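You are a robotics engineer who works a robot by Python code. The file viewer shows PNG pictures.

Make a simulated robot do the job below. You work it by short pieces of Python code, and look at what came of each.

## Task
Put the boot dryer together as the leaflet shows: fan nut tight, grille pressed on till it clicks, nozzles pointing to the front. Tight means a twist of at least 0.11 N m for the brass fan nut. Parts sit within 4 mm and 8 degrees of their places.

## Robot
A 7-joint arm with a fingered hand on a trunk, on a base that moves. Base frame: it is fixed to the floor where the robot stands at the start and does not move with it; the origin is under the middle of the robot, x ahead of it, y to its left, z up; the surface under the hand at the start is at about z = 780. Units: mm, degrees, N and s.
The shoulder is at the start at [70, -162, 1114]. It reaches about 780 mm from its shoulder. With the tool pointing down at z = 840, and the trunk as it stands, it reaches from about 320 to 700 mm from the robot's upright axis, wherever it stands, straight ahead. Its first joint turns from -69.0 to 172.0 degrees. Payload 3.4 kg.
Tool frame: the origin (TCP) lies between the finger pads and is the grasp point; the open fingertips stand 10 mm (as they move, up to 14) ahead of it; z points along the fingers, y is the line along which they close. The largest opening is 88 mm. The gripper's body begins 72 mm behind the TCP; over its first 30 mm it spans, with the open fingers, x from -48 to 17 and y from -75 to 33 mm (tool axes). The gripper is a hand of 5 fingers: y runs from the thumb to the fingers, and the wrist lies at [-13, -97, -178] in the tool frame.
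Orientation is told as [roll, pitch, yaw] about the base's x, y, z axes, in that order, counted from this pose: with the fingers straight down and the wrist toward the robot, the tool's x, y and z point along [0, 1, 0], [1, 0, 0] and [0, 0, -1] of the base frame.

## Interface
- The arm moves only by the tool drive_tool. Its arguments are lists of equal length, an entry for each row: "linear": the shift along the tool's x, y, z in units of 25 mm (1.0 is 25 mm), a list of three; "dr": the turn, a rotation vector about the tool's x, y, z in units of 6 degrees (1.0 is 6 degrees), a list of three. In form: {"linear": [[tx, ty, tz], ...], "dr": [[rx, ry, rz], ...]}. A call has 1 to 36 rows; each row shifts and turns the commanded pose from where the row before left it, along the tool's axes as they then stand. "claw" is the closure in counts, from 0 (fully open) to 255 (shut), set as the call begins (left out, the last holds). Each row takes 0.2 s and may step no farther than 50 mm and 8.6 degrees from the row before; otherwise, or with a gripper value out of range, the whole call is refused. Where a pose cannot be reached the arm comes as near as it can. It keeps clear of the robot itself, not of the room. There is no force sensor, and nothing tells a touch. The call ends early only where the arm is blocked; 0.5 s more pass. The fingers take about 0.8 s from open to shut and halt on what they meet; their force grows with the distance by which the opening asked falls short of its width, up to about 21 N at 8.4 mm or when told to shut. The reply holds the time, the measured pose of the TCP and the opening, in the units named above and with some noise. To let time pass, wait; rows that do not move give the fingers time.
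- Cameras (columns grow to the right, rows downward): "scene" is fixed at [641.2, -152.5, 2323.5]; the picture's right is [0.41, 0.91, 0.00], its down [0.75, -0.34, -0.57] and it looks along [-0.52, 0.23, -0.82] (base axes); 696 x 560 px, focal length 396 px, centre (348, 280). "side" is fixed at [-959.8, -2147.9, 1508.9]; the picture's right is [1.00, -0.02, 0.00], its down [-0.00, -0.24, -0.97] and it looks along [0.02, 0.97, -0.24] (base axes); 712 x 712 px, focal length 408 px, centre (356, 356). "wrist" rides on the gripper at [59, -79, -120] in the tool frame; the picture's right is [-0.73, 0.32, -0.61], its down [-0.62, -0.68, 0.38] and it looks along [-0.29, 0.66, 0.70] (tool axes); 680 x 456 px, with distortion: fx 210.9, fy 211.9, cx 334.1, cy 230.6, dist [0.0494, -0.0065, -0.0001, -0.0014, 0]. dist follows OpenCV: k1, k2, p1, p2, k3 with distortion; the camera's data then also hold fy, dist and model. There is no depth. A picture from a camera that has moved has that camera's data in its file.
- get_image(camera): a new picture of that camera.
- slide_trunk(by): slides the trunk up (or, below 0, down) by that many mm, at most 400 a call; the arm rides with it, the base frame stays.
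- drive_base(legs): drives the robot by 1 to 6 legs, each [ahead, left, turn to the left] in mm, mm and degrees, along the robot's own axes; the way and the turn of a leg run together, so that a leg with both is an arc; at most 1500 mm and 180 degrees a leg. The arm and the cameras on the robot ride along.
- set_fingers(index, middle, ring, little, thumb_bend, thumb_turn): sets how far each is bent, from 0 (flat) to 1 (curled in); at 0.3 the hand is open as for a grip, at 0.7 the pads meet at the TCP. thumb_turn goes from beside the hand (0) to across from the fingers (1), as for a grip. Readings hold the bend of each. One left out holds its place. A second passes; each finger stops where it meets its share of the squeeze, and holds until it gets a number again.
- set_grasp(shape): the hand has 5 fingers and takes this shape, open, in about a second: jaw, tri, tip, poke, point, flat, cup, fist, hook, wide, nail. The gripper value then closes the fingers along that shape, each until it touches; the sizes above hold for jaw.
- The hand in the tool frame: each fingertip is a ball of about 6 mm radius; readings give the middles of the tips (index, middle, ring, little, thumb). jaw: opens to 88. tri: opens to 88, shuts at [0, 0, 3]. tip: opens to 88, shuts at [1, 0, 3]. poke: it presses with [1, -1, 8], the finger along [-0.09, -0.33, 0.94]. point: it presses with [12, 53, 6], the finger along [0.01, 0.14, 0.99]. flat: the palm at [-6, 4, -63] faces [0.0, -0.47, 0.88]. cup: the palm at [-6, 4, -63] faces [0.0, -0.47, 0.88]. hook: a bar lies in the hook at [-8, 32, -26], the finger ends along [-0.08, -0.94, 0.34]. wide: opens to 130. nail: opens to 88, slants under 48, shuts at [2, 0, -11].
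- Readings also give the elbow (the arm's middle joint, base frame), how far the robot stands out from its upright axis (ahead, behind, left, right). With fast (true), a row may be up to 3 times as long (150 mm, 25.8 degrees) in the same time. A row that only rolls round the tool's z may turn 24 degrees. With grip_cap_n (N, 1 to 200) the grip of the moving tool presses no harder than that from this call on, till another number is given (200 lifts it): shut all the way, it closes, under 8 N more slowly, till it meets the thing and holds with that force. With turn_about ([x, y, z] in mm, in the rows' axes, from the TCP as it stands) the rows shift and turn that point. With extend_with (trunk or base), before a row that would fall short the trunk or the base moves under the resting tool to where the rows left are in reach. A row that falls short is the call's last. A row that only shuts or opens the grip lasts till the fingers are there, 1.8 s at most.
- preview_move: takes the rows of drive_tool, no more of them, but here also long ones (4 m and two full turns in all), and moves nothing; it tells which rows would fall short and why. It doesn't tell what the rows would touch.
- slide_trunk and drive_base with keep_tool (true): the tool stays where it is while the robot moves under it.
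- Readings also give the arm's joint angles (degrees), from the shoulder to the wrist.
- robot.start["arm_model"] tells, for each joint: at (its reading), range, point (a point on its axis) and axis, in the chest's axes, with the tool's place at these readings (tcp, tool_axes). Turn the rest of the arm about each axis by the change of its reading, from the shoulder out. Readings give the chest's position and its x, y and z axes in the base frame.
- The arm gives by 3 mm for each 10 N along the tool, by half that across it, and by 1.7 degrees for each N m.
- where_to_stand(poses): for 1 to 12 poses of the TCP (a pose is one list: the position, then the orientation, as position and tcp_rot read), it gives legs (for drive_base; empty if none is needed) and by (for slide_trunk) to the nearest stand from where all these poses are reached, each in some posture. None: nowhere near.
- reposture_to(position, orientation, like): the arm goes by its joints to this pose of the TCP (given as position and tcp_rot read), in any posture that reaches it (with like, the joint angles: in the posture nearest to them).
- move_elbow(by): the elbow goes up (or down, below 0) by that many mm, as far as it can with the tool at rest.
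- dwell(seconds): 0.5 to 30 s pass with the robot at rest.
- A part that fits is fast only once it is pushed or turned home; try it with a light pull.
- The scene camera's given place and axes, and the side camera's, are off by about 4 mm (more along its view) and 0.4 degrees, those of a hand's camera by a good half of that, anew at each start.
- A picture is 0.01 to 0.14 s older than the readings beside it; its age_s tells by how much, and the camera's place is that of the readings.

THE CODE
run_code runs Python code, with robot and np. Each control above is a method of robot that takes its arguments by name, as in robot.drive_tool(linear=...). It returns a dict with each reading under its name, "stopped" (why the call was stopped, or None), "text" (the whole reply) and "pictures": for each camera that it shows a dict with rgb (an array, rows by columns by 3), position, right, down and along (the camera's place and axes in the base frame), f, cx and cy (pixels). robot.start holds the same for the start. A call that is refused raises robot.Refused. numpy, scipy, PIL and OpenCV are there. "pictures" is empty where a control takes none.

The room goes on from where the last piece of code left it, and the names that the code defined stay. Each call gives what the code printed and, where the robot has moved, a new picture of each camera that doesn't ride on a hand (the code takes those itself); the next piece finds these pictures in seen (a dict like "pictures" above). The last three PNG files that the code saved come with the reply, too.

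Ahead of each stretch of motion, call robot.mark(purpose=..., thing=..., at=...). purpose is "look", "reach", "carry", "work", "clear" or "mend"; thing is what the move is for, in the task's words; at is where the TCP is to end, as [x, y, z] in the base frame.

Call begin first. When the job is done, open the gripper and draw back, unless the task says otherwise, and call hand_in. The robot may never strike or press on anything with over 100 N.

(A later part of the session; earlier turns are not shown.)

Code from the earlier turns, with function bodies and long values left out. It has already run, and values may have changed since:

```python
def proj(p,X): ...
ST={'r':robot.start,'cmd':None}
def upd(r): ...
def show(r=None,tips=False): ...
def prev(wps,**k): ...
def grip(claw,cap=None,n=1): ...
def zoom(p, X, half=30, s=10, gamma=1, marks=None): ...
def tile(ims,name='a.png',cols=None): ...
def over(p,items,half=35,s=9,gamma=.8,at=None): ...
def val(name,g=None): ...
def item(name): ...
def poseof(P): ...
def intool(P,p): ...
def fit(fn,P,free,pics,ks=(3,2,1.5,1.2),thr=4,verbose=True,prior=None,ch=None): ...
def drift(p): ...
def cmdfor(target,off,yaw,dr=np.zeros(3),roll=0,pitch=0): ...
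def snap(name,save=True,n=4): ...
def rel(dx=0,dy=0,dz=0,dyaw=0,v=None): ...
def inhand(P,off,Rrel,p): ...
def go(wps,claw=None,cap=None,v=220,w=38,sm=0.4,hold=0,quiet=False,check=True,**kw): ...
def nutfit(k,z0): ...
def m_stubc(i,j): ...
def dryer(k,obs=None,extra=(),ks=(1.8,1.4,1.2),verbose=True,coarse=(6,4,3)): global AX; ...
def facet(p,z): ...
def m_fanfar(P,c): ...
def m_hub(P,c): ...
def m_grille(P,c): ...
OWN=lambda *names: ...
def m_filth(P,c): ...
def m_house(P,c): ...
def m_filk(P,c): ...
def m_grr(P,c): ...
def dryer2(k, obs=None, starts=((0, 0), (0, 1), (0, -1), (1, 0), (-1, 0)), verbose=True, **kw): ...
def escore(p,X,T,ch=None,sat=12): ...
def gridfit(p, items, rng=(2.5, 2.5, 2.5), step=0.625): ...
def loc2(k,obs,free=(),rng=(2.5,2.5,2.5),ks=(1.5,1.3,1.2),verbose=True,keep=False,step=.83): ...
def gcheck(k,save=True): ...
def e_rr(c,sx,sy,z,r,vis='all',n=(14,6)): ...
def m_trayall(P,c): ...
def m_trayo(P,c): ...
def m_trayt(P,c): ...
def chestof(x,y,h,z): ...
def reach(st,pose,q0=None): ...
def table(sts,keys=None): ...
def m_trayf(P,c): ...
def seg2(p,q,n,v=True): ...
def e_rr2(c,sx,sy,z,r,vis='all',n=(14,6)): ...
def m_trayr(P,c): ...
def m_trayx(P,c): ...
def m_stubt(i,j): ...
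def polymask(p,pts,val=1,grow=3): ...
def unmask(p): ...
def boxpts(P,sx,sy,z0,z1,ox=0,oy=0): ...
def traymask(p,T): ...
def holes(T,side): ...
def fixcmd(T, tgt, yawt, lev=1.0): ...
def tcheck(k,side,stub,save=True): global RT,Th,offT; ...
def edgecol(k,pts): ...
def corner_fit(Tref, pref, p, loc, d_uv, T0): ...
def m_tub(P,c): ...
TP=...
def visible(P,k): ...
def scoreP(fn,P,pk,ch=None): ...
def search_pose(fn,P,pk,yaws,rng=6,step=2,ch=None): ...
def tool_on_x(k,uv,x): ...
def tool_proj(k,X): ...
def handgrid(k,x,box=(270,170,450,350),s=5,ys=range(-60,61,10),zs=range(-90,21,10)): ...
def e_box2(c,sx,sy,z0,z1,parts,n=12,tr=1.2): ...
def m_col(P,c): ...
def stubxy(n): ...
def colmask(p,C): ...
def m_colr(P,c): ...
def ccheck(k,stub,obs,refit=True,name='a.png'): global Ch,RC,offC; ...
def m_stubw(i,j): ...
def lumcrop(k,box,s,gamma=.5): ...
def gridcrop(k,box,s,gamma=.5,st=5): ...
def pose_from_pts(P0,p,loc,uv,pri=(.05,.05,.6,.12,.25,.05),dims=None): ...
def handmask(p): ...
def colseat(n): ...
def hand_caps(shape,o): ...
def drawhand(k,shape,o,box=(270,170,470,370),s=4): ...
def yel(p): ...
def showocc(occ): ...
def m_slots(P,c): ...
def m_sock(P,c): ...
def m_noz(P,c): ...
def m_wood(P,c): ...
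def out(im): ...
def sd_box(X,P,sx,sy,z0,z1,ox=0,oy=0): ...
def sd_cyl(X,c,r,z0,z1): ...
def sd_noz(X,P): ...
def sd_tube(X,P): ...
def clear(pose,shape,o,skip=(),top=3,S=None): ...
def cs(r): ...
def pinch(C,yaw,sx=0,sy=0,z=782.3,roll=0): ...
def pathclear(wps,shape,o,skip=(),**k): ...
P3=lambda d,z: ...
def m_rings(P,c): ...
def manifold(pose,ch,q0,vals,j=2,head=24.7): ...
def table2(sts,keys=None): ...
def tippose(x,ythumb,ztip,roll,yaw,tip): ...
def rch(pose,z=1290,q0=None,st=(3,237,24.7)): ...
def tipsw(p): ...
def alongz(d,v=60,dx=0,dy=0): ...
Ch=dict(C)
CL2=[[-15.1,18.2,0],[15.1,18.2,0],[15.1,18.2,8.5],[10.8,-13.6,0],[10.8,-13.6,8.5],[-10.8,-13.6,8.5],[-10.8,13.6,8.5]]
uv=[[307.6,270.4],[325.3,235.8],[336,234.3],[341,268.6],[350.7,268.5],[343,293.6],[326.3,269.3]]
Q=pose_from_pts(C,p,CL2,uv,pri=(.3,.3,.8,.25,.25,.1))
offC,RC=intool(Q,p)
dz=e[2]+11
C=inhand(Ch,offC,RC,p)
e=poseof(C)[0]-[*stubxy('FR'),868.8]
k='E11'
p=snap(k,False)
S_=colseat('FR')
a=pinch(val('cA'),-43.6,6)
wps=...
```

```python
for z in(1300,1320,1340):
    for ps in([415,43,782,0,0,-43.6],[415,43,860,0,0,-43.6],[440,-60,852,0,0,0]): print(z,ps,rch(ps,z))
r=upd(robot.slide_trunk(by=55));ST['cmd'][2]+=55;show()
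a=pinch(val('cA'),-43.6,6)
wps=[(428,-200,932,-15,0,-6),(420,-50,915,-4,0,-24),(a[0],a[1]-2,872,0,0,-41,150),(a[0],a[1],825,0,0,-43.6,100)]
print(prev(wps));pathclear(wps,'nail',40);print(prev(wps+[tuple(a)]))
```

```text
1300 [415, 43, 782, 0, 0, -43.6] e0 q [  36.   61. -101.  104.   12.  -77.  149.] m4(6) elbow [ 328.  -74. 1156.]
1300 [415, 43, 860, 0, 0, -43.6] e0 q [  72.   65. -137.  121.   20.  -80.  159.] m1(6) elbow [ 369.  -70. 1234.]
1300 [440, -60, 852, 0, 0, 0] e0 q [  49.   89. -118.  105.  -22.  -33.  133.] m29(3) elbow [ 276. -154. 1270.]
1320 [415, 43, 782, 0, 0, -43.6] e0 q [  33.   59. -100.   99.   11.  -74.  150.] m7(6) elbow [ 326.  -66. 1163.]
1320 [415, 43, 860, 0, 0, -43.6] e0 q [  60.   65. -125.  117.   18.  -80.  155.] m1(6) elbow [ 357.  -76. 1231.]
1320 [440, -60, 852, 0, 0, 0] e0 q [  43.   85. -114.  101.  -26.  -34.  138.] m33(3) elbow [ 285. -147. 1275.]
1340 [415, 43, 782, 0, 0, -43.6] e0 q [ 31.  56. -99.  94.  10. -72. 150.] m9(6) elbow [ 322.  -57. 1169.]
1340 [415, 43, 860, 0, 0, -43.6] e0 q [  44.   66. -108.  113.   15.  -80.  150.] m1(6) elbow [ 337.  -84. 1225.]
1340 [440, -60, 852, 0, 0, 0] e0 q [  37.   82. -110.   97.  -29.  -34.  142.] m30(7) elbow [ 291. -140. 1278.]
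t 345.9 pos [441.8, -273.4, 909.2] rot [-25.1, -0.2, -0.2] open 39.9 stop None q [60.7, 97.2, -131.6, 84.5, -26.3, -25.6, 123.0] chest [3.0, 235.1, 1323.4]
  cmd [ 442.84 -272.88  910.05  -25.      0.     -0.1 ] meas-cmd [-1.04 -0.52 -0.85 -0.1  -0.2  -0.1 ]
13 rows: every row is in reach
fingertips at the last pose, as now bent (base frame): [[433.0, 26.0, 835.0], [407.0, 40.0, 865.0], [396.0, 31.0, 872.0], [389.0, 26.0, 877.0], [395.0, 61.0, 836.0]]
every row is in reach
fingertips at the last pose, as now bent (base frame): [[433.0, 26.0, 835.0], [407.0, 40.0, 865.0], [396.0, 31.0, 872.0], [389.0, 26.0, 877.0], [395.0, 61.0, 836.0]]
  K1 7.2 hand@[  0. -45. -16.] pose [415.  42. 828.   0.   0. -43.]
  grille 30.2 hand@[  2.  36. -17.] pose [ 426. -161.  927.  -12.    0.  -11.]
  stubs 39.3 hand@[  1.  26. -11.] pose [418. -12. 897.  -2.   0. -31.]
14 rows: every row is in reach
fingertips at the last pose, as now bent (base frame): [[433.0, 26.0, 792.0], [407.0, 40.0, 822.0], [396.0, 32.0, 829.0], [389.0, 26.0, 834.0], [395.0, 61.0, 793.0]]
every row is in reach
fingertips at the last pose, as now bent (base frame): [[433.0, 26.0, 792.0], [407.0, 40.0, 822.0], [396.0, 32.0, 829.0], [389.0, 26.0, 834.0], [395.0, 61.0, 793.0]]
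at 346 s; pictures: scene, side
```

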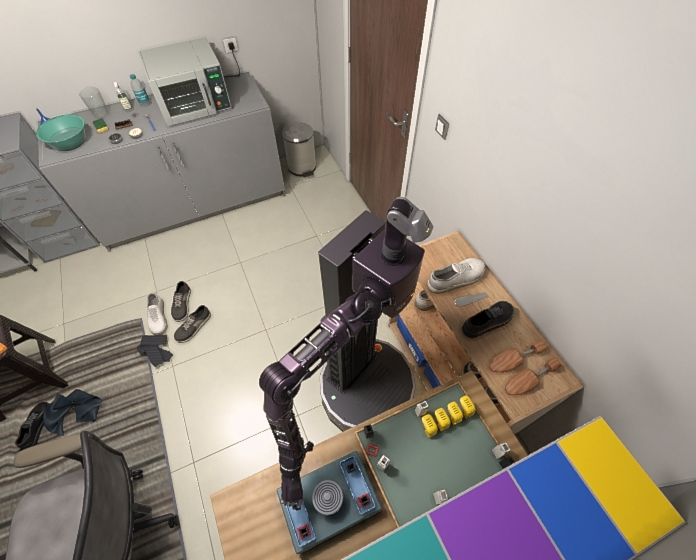

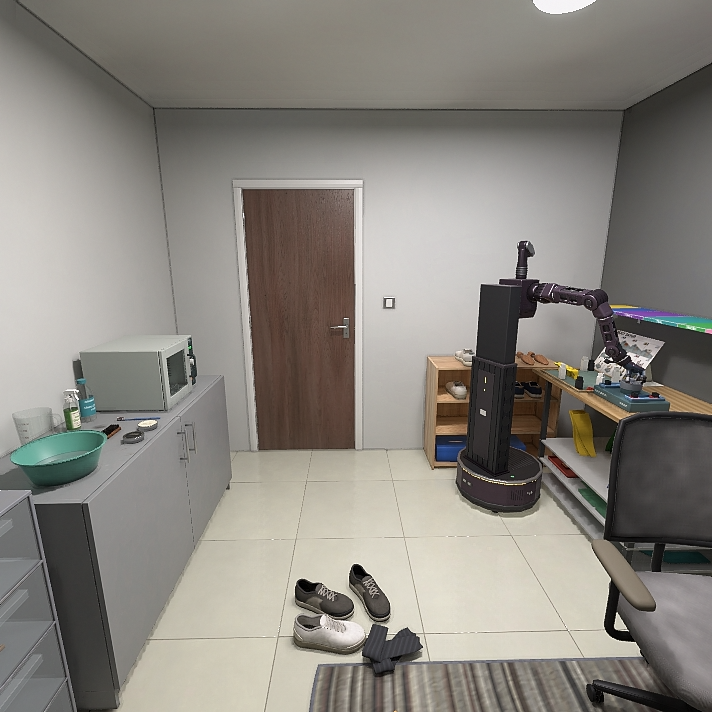

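```python
robot.mark(purpose='reach',thing='red collar',at=[415,43,782])
wps=[(428,-200,932,-15,0,-6),(421,-50,915,-4,0,-24),(a[0]+3,a[1]-1,875,0,0,-41,140),(a[0]+2,a[1],838,0,0,-43.6,90)]
go(wps)
k='A1';p=snap(k);loc2(k,['cA','w2'])
tile([over(p,[item('cA')],45,9),over(p,[(m_tub,TP['W2'])],100,4)],'a.png')
```

```text
t 348.8 pos [416.9, 41.7, 838.8] rot [0.0, 0.2, -43.4] open 39.9 stop None q [46.2, 64.5, -111.0, 111.3, 14.9, -78.6, 151.4] chest [2.1, 236.2, 1326.6]
  cmd [417.14  42.63 838.     0.     0.   -43.6 ] meas-cmd [-0.24 -0.93  0.8   0.    0.2   0.2 ]

A1 c-HE [ 0.26  0.02  0.2  -0.01 -0.01 -0.02] sd [0.09 0.21 0.22]
res cA/A1:34:0.42 w2/A1:110:0.66
grid [-0.01 -0.01 -0.01] tool [416.64  43.02 839.14] [ -0.13   0.15 -43.48] drift [-0.5   0.39  1.14 -0.13  0.15  0.12]
at 349 s; pictures: scene, side, w.png, a.png
```

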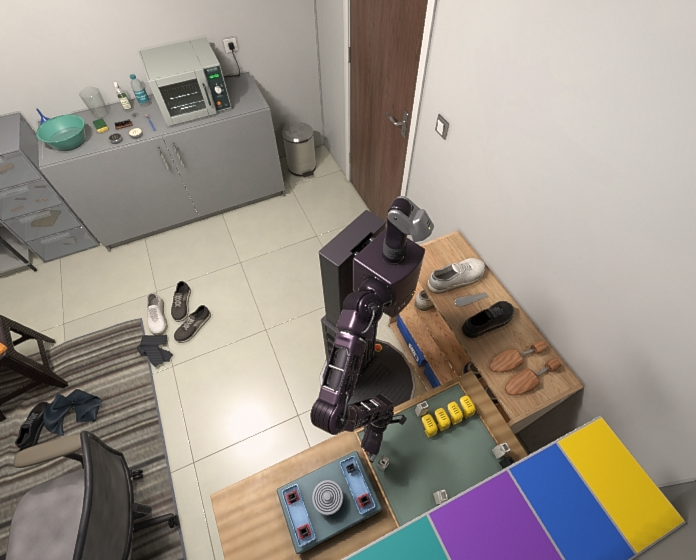

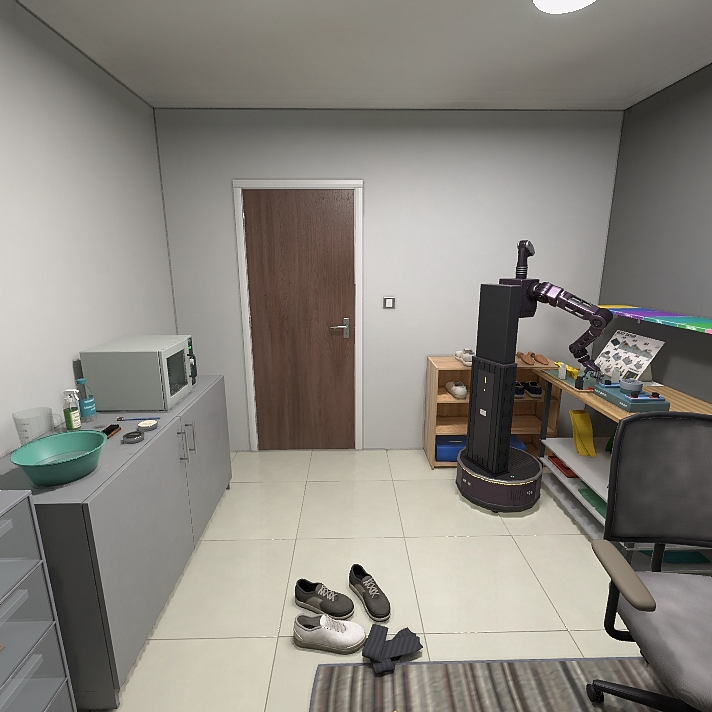

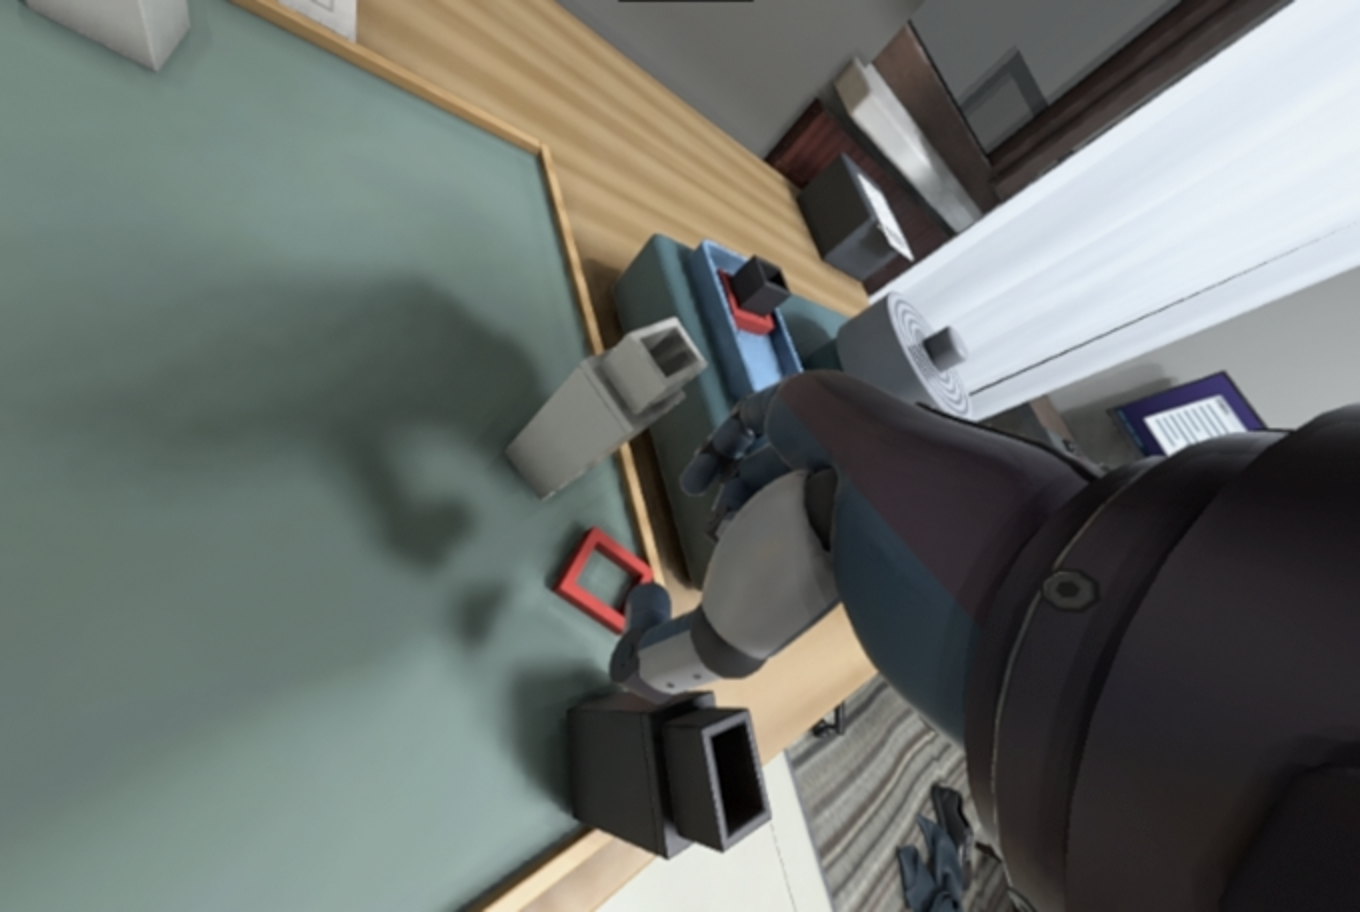

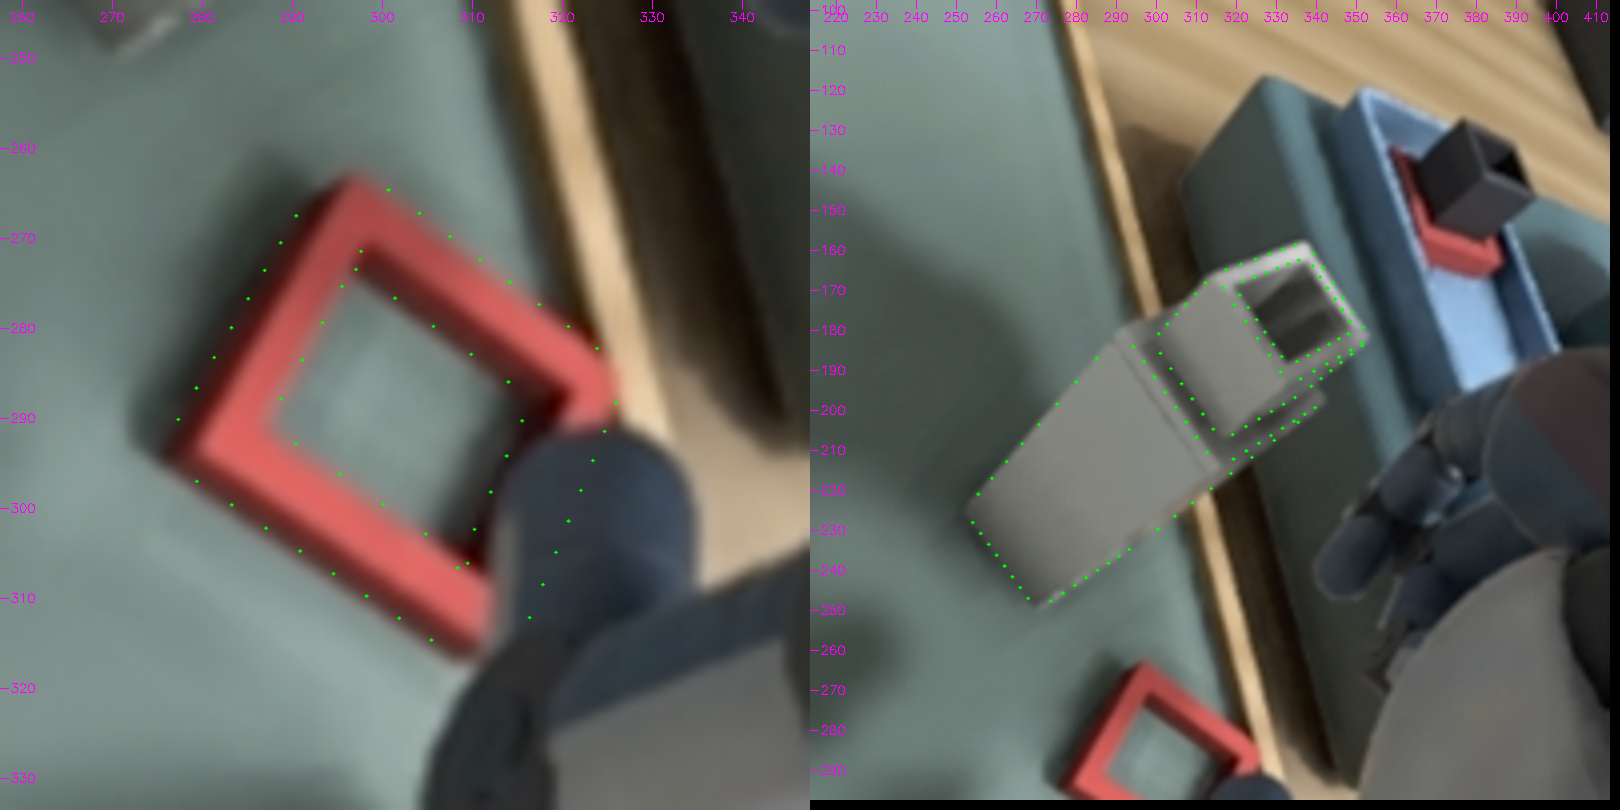

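```python
C=fit(m_colr,val('cA'),'x y yaw',[p],ch='red')
K=fit(m_tub,TP['K1'],'x y yaw',[p]);
a=pinch(C,C['yaw'],5.5,0,782.3);print(a,cs(clear(a,'nail',40)))
tile([over(p,[(m_colr,C)],45,9),over(p,[(m_tub,K)],67,6)],'a.png')
```

```text
x=409.70(0.10) y=37.22(0.11) yaw=-42.72(0.50) | n 57 res 0.24
x=350.62(0.12) y=53.04(0.20) yaw=83.47(1.08) | n 100 res 0.58
[413.43  41.26 782.3    0.     0.   -42.72] wood 4.3 @(2, 39, -19) | K1 4.5 @(0, -43, -27) | base 9.4 @(-38, 22, -56)
at 349 s; pictures: a.png
```

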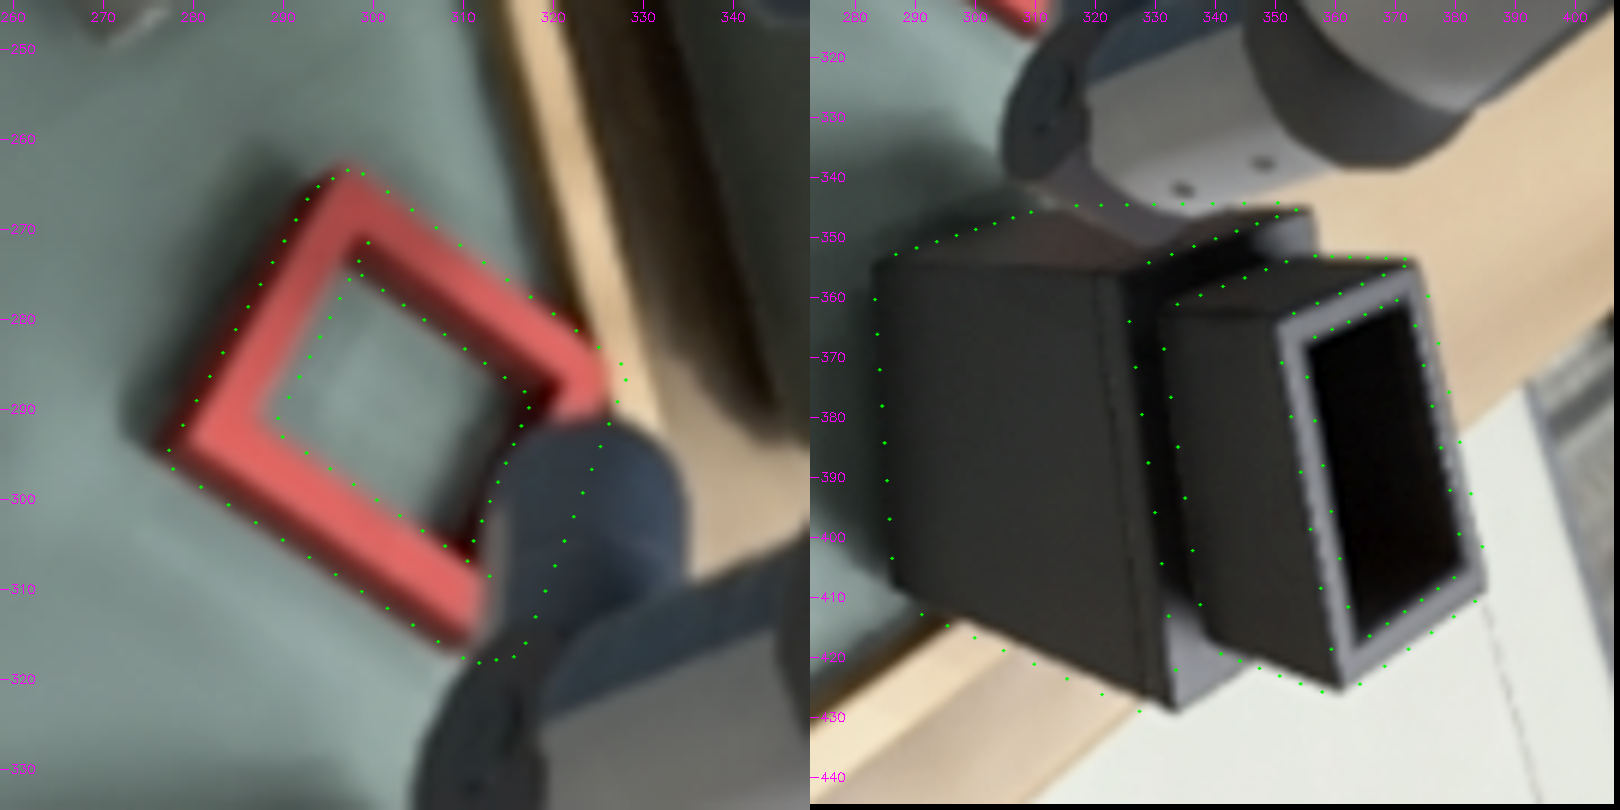

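```python
dr=drift(p);a=pinch(val('cA'),-43.6,6,0,783.2);a[:3]-=dr[:3];print(a)
go([(a[0]+.5,a[1],805,0,0,-43.6,100),(*a,50)],quiet=True);show(tips=True)
k='A2';p=snap(k,False);loc2(k,['cA','w2']);print(tipsw(p)[[0,4]])
tile([over(p,[item('cA')],45,9),zoom(p,[340,300],135,3,.8,[])],'a.png')
```

```text
[415.63  42.23 782.06   0.     0.   -43.6 ]
t 350.8 pos [415.0, 41.4, 783.5] rot [-0.1, 0.1, -43.3] open 39.9 stop None q [41.8, 57.1, -112.7, 98.7, 13.0, -72.5, 155.7] chest [4.1, 236.7, 1324.4]
  cmd [415.63  42.23 782.06   0.     0.   -43.6 ] meas-cmd [-0.63 -0.83  1.44 -0.1   0.1   0.3 ]
  tips [[0.5, 25.3, -9.9], [-7.5, -2.6, -40.5], [-20.5, -6.1, -46.7], [-30.3, -7.0, -51.0], [-0.4, -27.4, -11.1]] bend [0.6, 0.93, 0.95, 0.96, 0.39, 1.0]

A2 c-HE [-0.65  0.32  0.75  0.    0.   -0.01] sd [0.09 0.18 0.09]
res cA/A2:23:0.25 w2/A2:98:0.51
grid [-0.01  0.82  0.82] tool [415.31  40.93 782.9 ] [ -0.16   0.07 -43.38] drift [-0.32 -1.31  0.84 -0.16  0.07  0.22]
[[434.07  23.92 792.77]
 [395.15  59.47 794.03]]
at 351 s; pictures: scene, side, a.png
```

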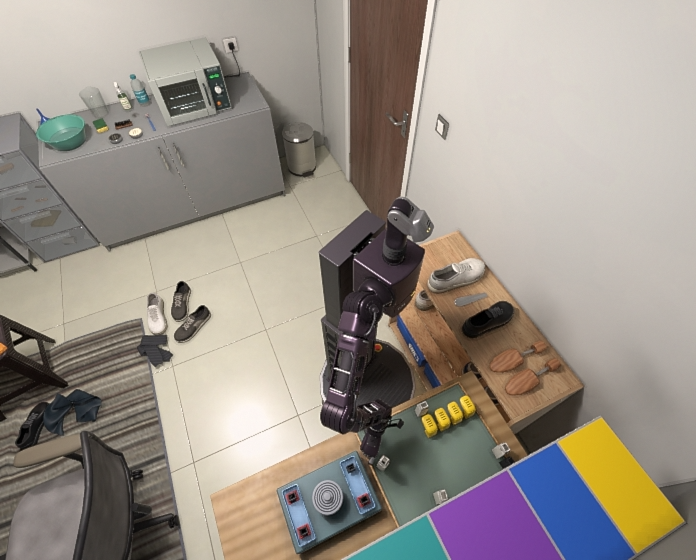

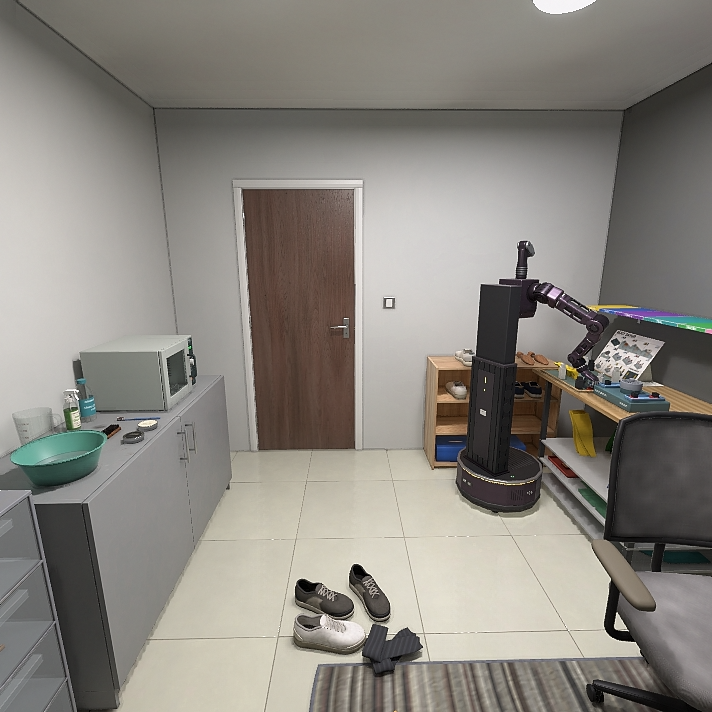

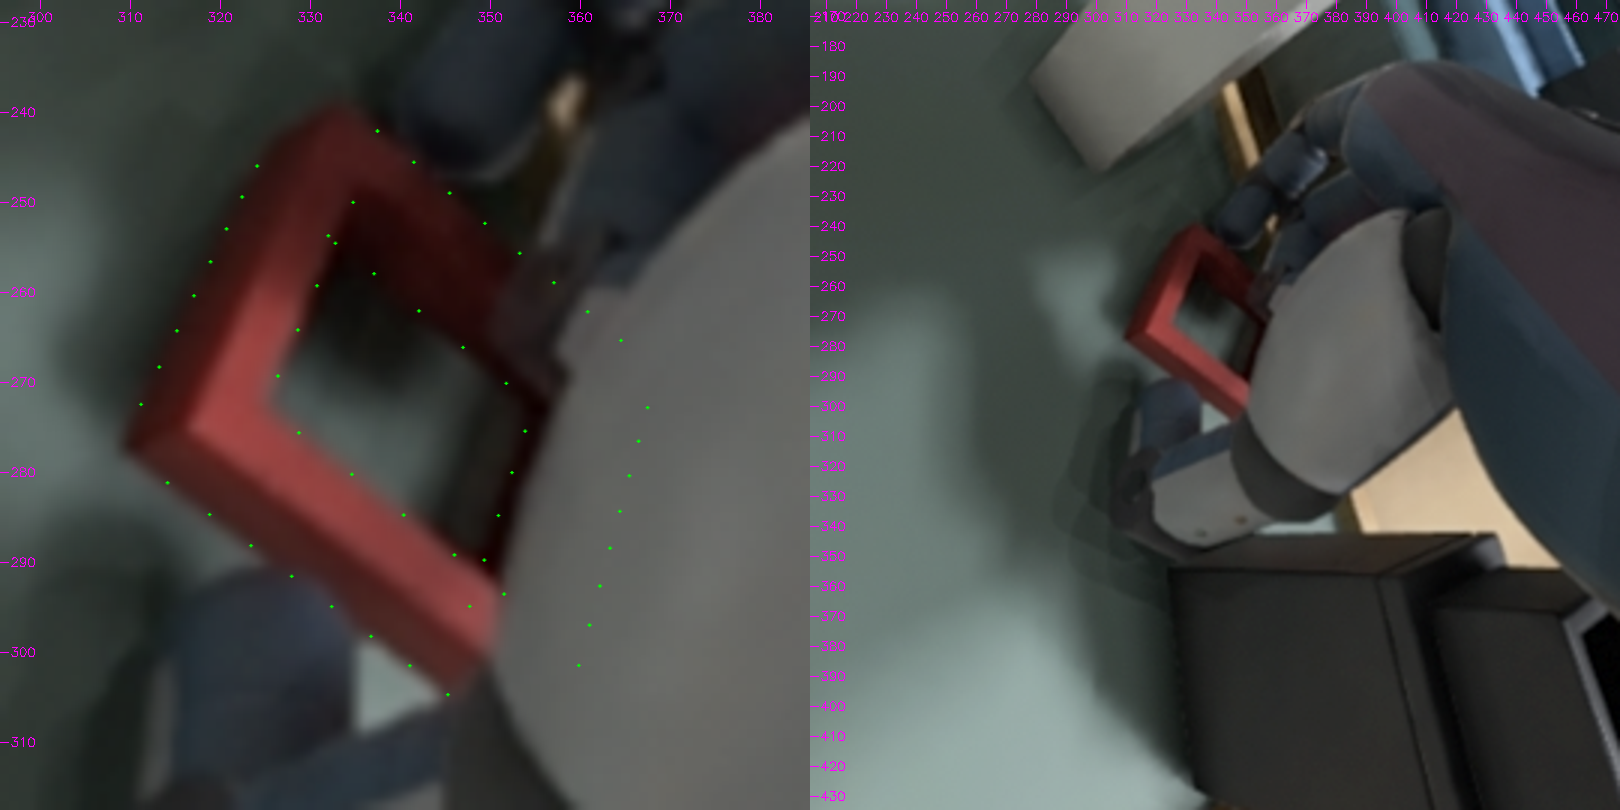

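```python
grip(255,5,n=5)
k='A3';p=snap(k,False);loc2(k,['w2']);print(tipsw(p)[[0,4]])
C=fit(m_colr,val('cA'),'x y yaw',[p],ch='red');Ch=dict(C);offC,RC=intool(C,p);print(offC)
im=[over(p,[(m_colr,C)],45,10)]
robot.mark(purpose='carry',thing='red collar',at=[440,-60,866])
go([rel(0.5,0,18,0,42)],quiet=True);show(tips=True)
k='A4';p=snap(k,False);loc2(k,['w2']);C=inhand(Ch,offC,RC,p)
tile(im+[over(p,[(m_colr,C)],45,10)],'a.png')
```

```text
t 352.6 pos [414.8, 41.2, 783.3] rot [0.0, 0.2, -43.3] open 26.1 stop None q [41.7, 57.1, -112.7, 98.7, 13.0, -72.5, 155.7] chest [4.1, 236.6, 1324.4]
  cmd [415.63  42.23 782.06   0.     0.   -43.6 ] meas-cmd [-0.83 -1.03  1.24  0.    0.2   0.3 ]
  tips [[1.2, 18.7, -10.5], [-6.8, -3.0, -46.6], [-20.6, -4.7, -53.8], [-30.1, -6.4, -58.1], [1.1, -20.8, -11.3]] bend [0.7, 0.99, 1.0, 1.0, 0.5, 1.0]

A3 c-HE [-0.59  0.31  0.74  0.   -0.01 -0.  ] sd [0.1  0.24 0.1 ]
res w2/A3:100:0.50
grid [-0.01  0.82  0.82] tool [415.14  40.78 782.69] [ -0.13   0.13 -43.4 ] drift [-0.49 -1.45  0.63 -0.13  0.13  0.2 ]
[[429.59  28.81 793.14]
 [400.82  55.87 794.04]]
x=411.04(0.17) y=38.59(0.15) yaw=-44.32(0.75) | n 41 res 0.27
[-4.43 -1.48 -4.82]
t 353.9 pos [414.9, 41.7, 799.3] rot [0.0, 0.2, -43.3] open 26.1 stop None q [43.0, 59.7, -112.0, 103.0, 13.4, -74.5, 154.3] chest [4.1, 236.6, 1324.4]
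  cmd [416.13  42.23 800.06   0.     0.   -43.6 ] meas-cmd [-1.23 -0.53 -0.76  0.    0.2   0.3 ]
  tips [[1.2, 18.7, -10.5], [-7.2, -3.9, -48.2], [-20.6, -4.7, -53.8], [-29.9, -7.4, -58.1], [1.1, -20.8, -11.3]] bend [0.7, 0.99, 1.0, 1.0, 0.5, 1.0]

A4 c-HE [-0.5   0.85 -0.72 -0.    0.   -0.  ] sd [0.09 0.26 0.15]
res w2/A4:106:0.67
grid [-0.01  0.82 -0.84] tool [415.42  40.95 800.56] [ -0.02   0.15 -43.42] drift [-0.71 -1.28  0.5  -0.02  0.15  0.18]
at 354 s; pictures: scene, side, a.png
```

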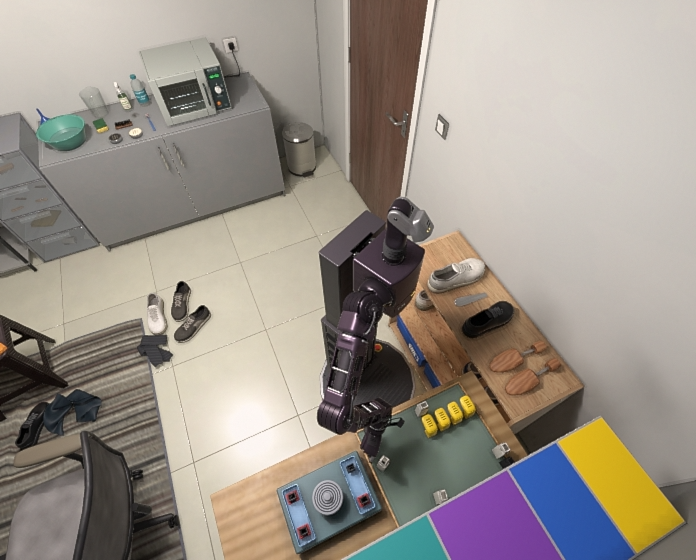

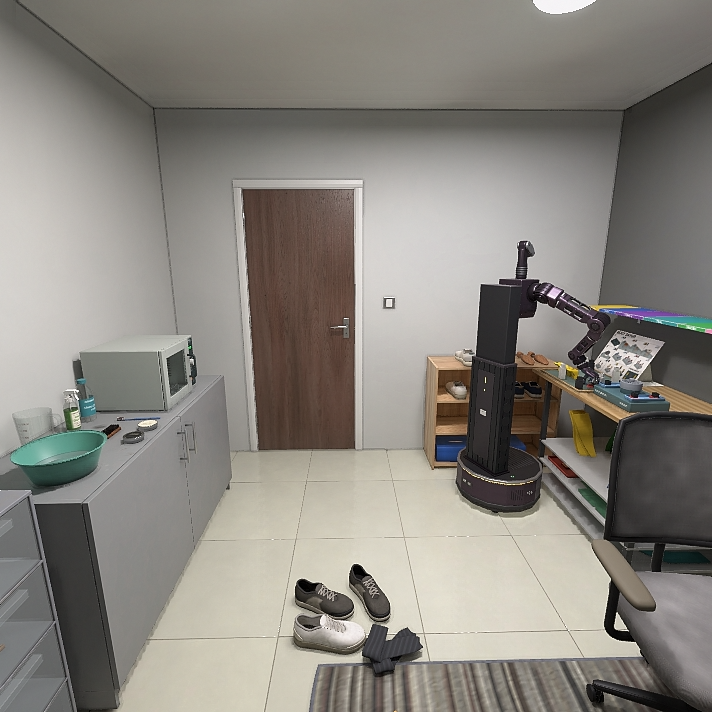

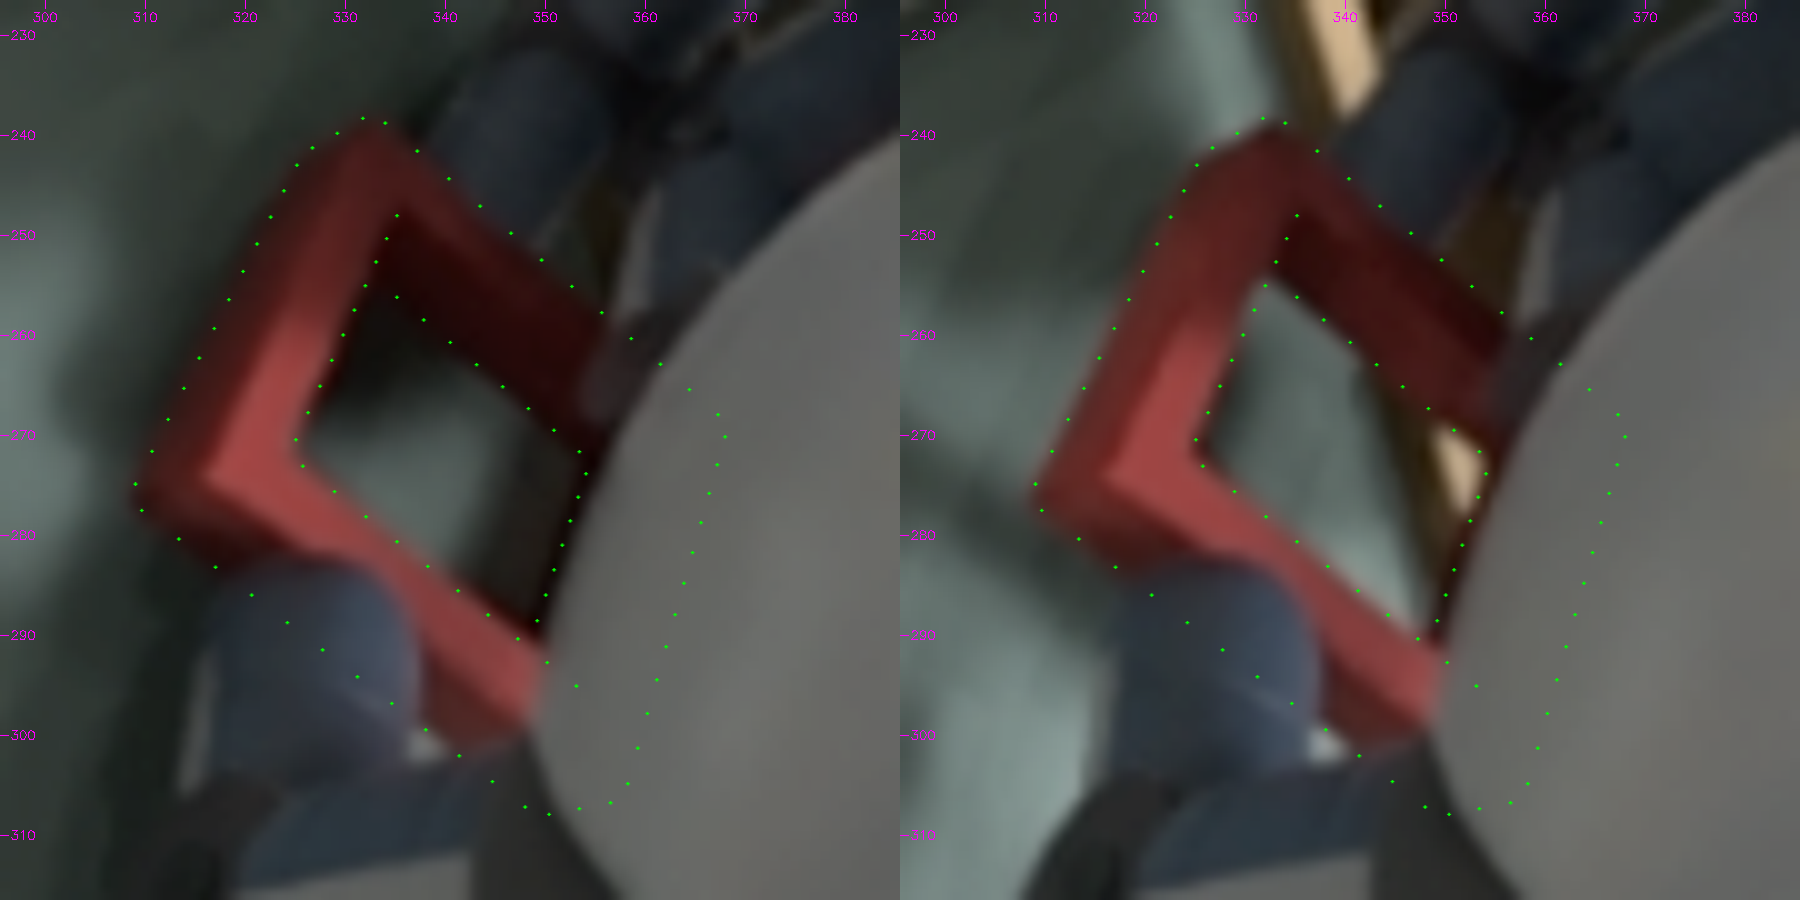

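```python
yawt=-43.4-C['yaw'];print(yawt)
hv=cmdfor([*stubxy('FL'),868.8+4.5],offC,0.4,np.array([-.5,-.5,.5]));print(hv)
c=ST['cmd']
wps=[(c[0]+2,c[1]-1,860,0,0,-42,130),(425,15,890,0,0,-28),(*(hv+[-1,6,20,0,0,-3]),130),(*hv,60)]
pathclear(wps,'nail',28);go(wps,v=180)
k='A5';p=snap(k);C=inhand(Ch,offC,RC,p);colmask(p,C);loc2(k,['grR','swRL','swFL']);C=inhand(Ch,offC,RC,p);e=poseof(C)[0]-[*stubxy('FL'),868.8];print(e,C['yaw'],C['rx'],C['ry'])
tile([over(p,[(m_colr,C)],45,10),over(p,[item('swFL')],45,10,.55)],'a.png')
```

```text
0.9442352499155504
[442.19 -55.31 867.98   0.     0.     0.4 ]
  stubs 7.1 hand@[  0. -20. -12.] pose [442. -55. 868.   0.   0.   0.]
  K1 9.5 hand@[  0. -38. -42.] pose [416.  42. 802.   0.   0. -44.]
  W2 20.2 hand@[  3.  37. -25.] pose [419.  36. 860.   0.   0. -39.]
t 356.7 pos [440.8, -56.7, 867.6] rot [0.0, 0.2, 0.5] open 25.5 stop None q [47.0, 87.5, -116.2, 104.4, -23.4, -33.8, 134.0] chest [4.0, 236.5, 1324.1]
  cmd [442.19 -55.31 867.98   0.     0.     0.4 ] meas-cmd [-1.39 -1.39 -0.38  0.    0.2   0.1 ]

A5 c-HE [ 0.84 -0.35  0.13  0.01  0.   -0.  ] sd [0.21 0.29 0.32]
res swRL/A5:57:0.48 swFL/A5:28:0.54
grid [ 0.82 -0.84 -0.01] tool [440.46 -56.1  867.9 ] [-0.02  0.13  0.48] drift [-1.73 -0.78 -0.08 -0.02  0.13  0.08]
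[-1.21 -0.28  3.92] -0.444290482553854 0.10782148141608763 0.002746222569078213
at 357 s; pictures: scene, side, w.png, a.png
```

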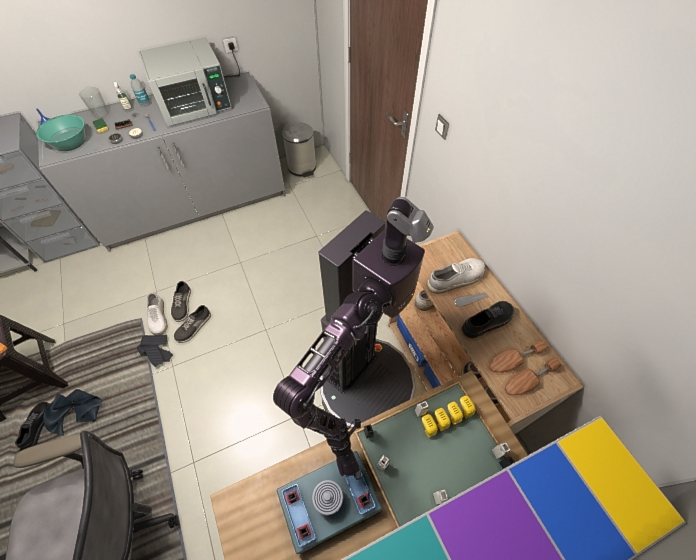

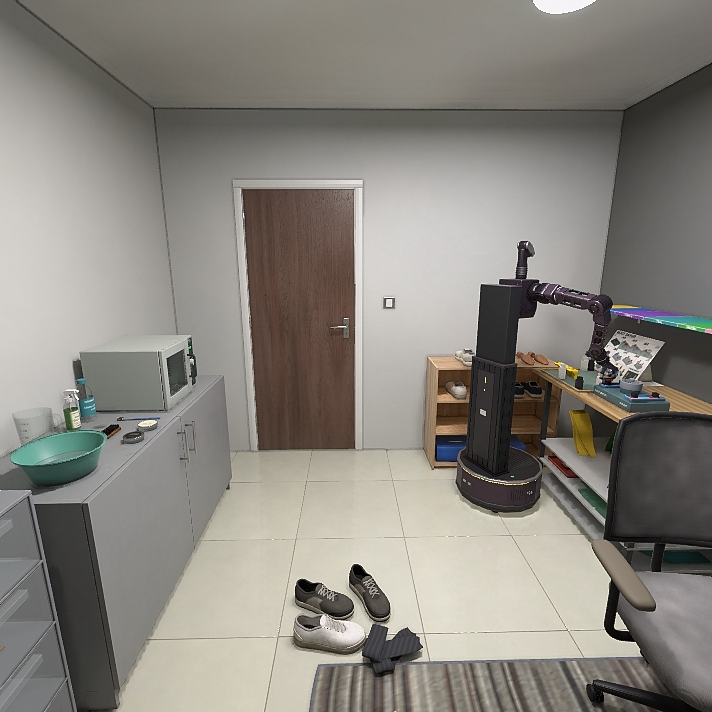

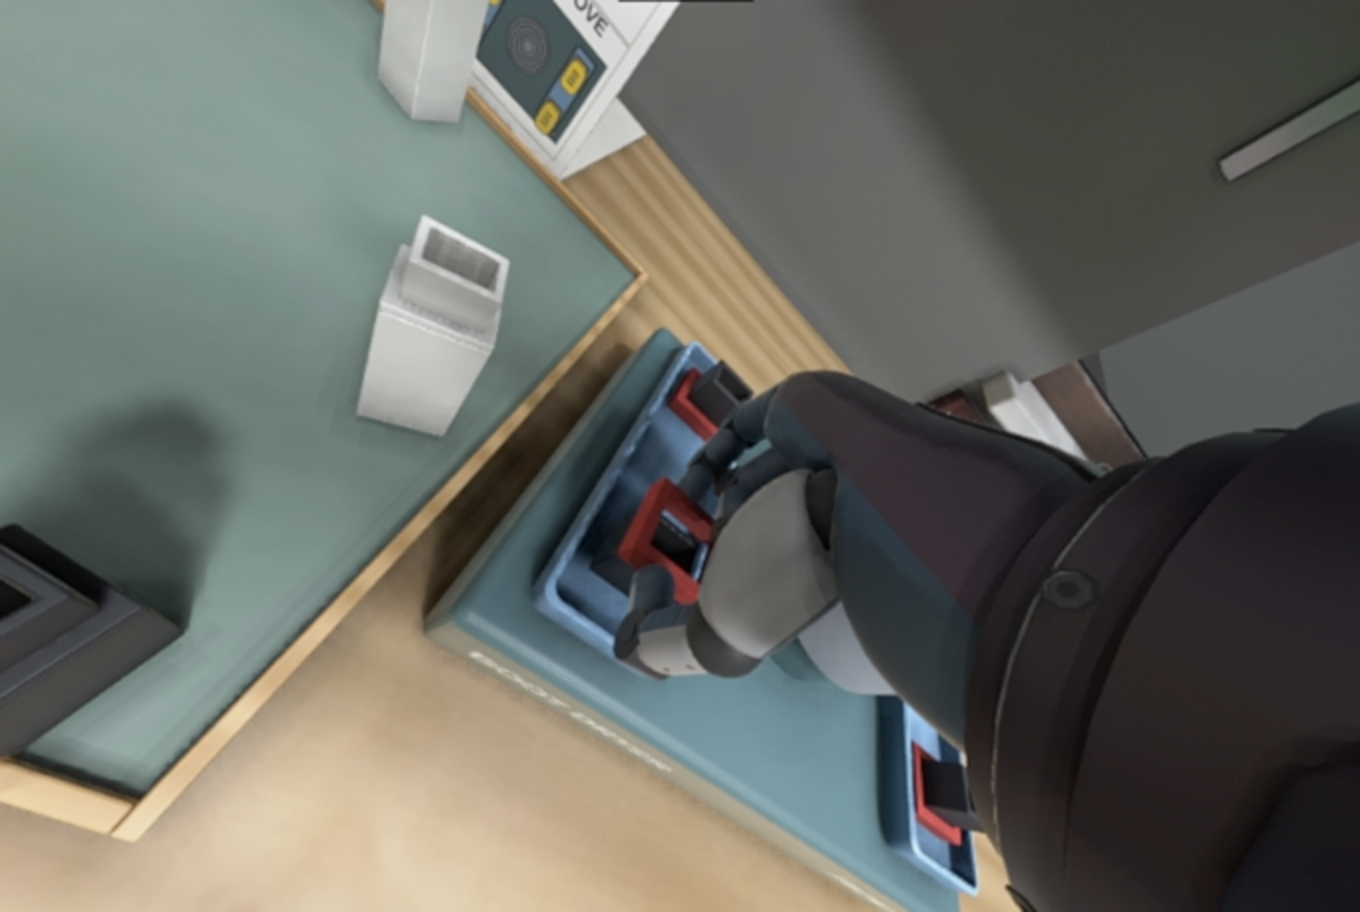

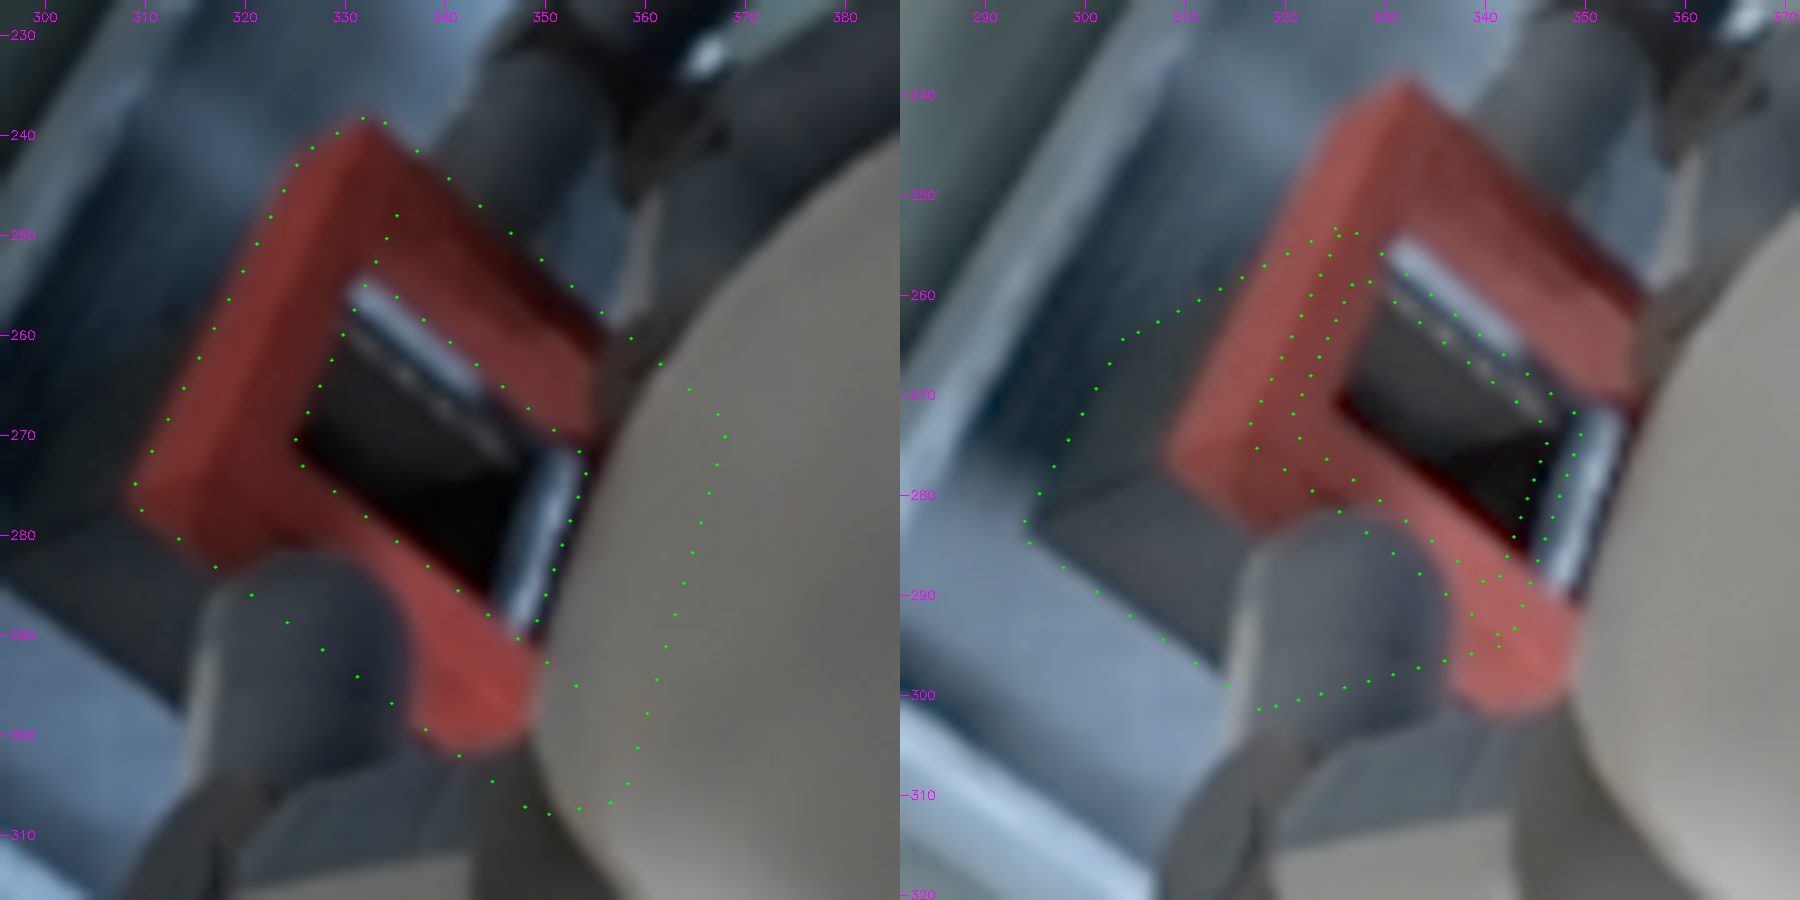

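```python
loc2(k,['swRL','swFL','swFR','w2','w3']);C=inhand(Ch,offC,RC,p)
Q=pose_from_pts(C,p,[[-15.1,18.2,0],[15.1,18.2,0],[15.1,18.2,8.5],[10.8,-13.6,0],[-10.8,13.6,8.5]],[[307.9,276.3],[324.6,243.0],[332.3,238.2],[354,272.2],[324.7,271.4]],pri=(.3,.3,.8,.25,.25,.2));e=poseof(Q)[0]-[*stubxy('FL'),868.8];print(e,Q['yaw'],Q['rx'],Q['ry'])
offC,RC=intool(Q,p);print(offC)
go([rel(-e[0],-e[1],-1,0,40)],hold=1)
k='A6';p=snap(k,False);C=inhand(Ch,offC,RC,p);colmask(p,C);loc2(k,['swRL','swFL','swFR','w2','w3']);C=inhand(Ch,offC,RC,p);e=poseof(C)[0]-[*stubxy('FL'),868.8];print(e,C['yaw'],C['rx'],C['ry'])
tile([over(p,[(m_colr,C)],45,10),over(p,[item('swFL')],45,10,.55)],'a.png')
```

```text
A5 c-HE [ 1.06 -0.46 -0.12  0.02 -0.02 -0.04] sd [0.09 0.11 0.12]
res swRL/A5:54:0.52 swFL/A5:28:0.52 swFR/A5:41:0.32 w2/A5:93:0.57 w3/A5:27:0.29
grid [ 0.82 -0.84 -0.84] tool [440.35 -55.87 868.16] [-0.04  0.15  0.51] drift [-1.84 -0.55  0.17 -0.04  0.15  0.11]
res [ 0.7  0.1  0.4 -0.4 -0.3  0.1 -0.2  0.2 -0.6  0.1]
[-1.54  0.42  4.26] -0.10113201286492438 -0.4371770194899219 1.3932361802984372
[-3.95 -1.7  -4.9 ]
t 357.6 pos [442.8, -55.7, 866.0] rot [0.0, 0.2, 0.4] open 25.5 stop None q [47.0, 87.3, -116.1, 104.0, -23.2, -33.7, 134.0] chest [4.1, 236.6, 1324.1]
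  cmd [443.74 -55.73 866.98   0.     0.     0.4 ] meas-cmd [-0.94  0.03 -0.98  0.    0.2   0.  ]

A6 c-HE [-0.69 -0.45 -0.03  0.03 -0.01 -0.04] sd [0.09 0.11 0.12]
res swRL/A6:56:0.52 swFL/A6:27:0.53 swFR/A6:41:0.33 w2/A6:95:0.59 w3/A6:27:0.32
grid [ 0.82  0.82 -0.84] tool [441.94 -56.24 867.61] [-0.07  0.11  0.43] drift [-1.79 -0.51  0.63 -0.07  0.11  0.03]
[0.04 0.05 3.72] -0.1882628779915247 -0.46288673180462475 1.3516325851857403
at 358 s; pictures: scene, side, a.png
```

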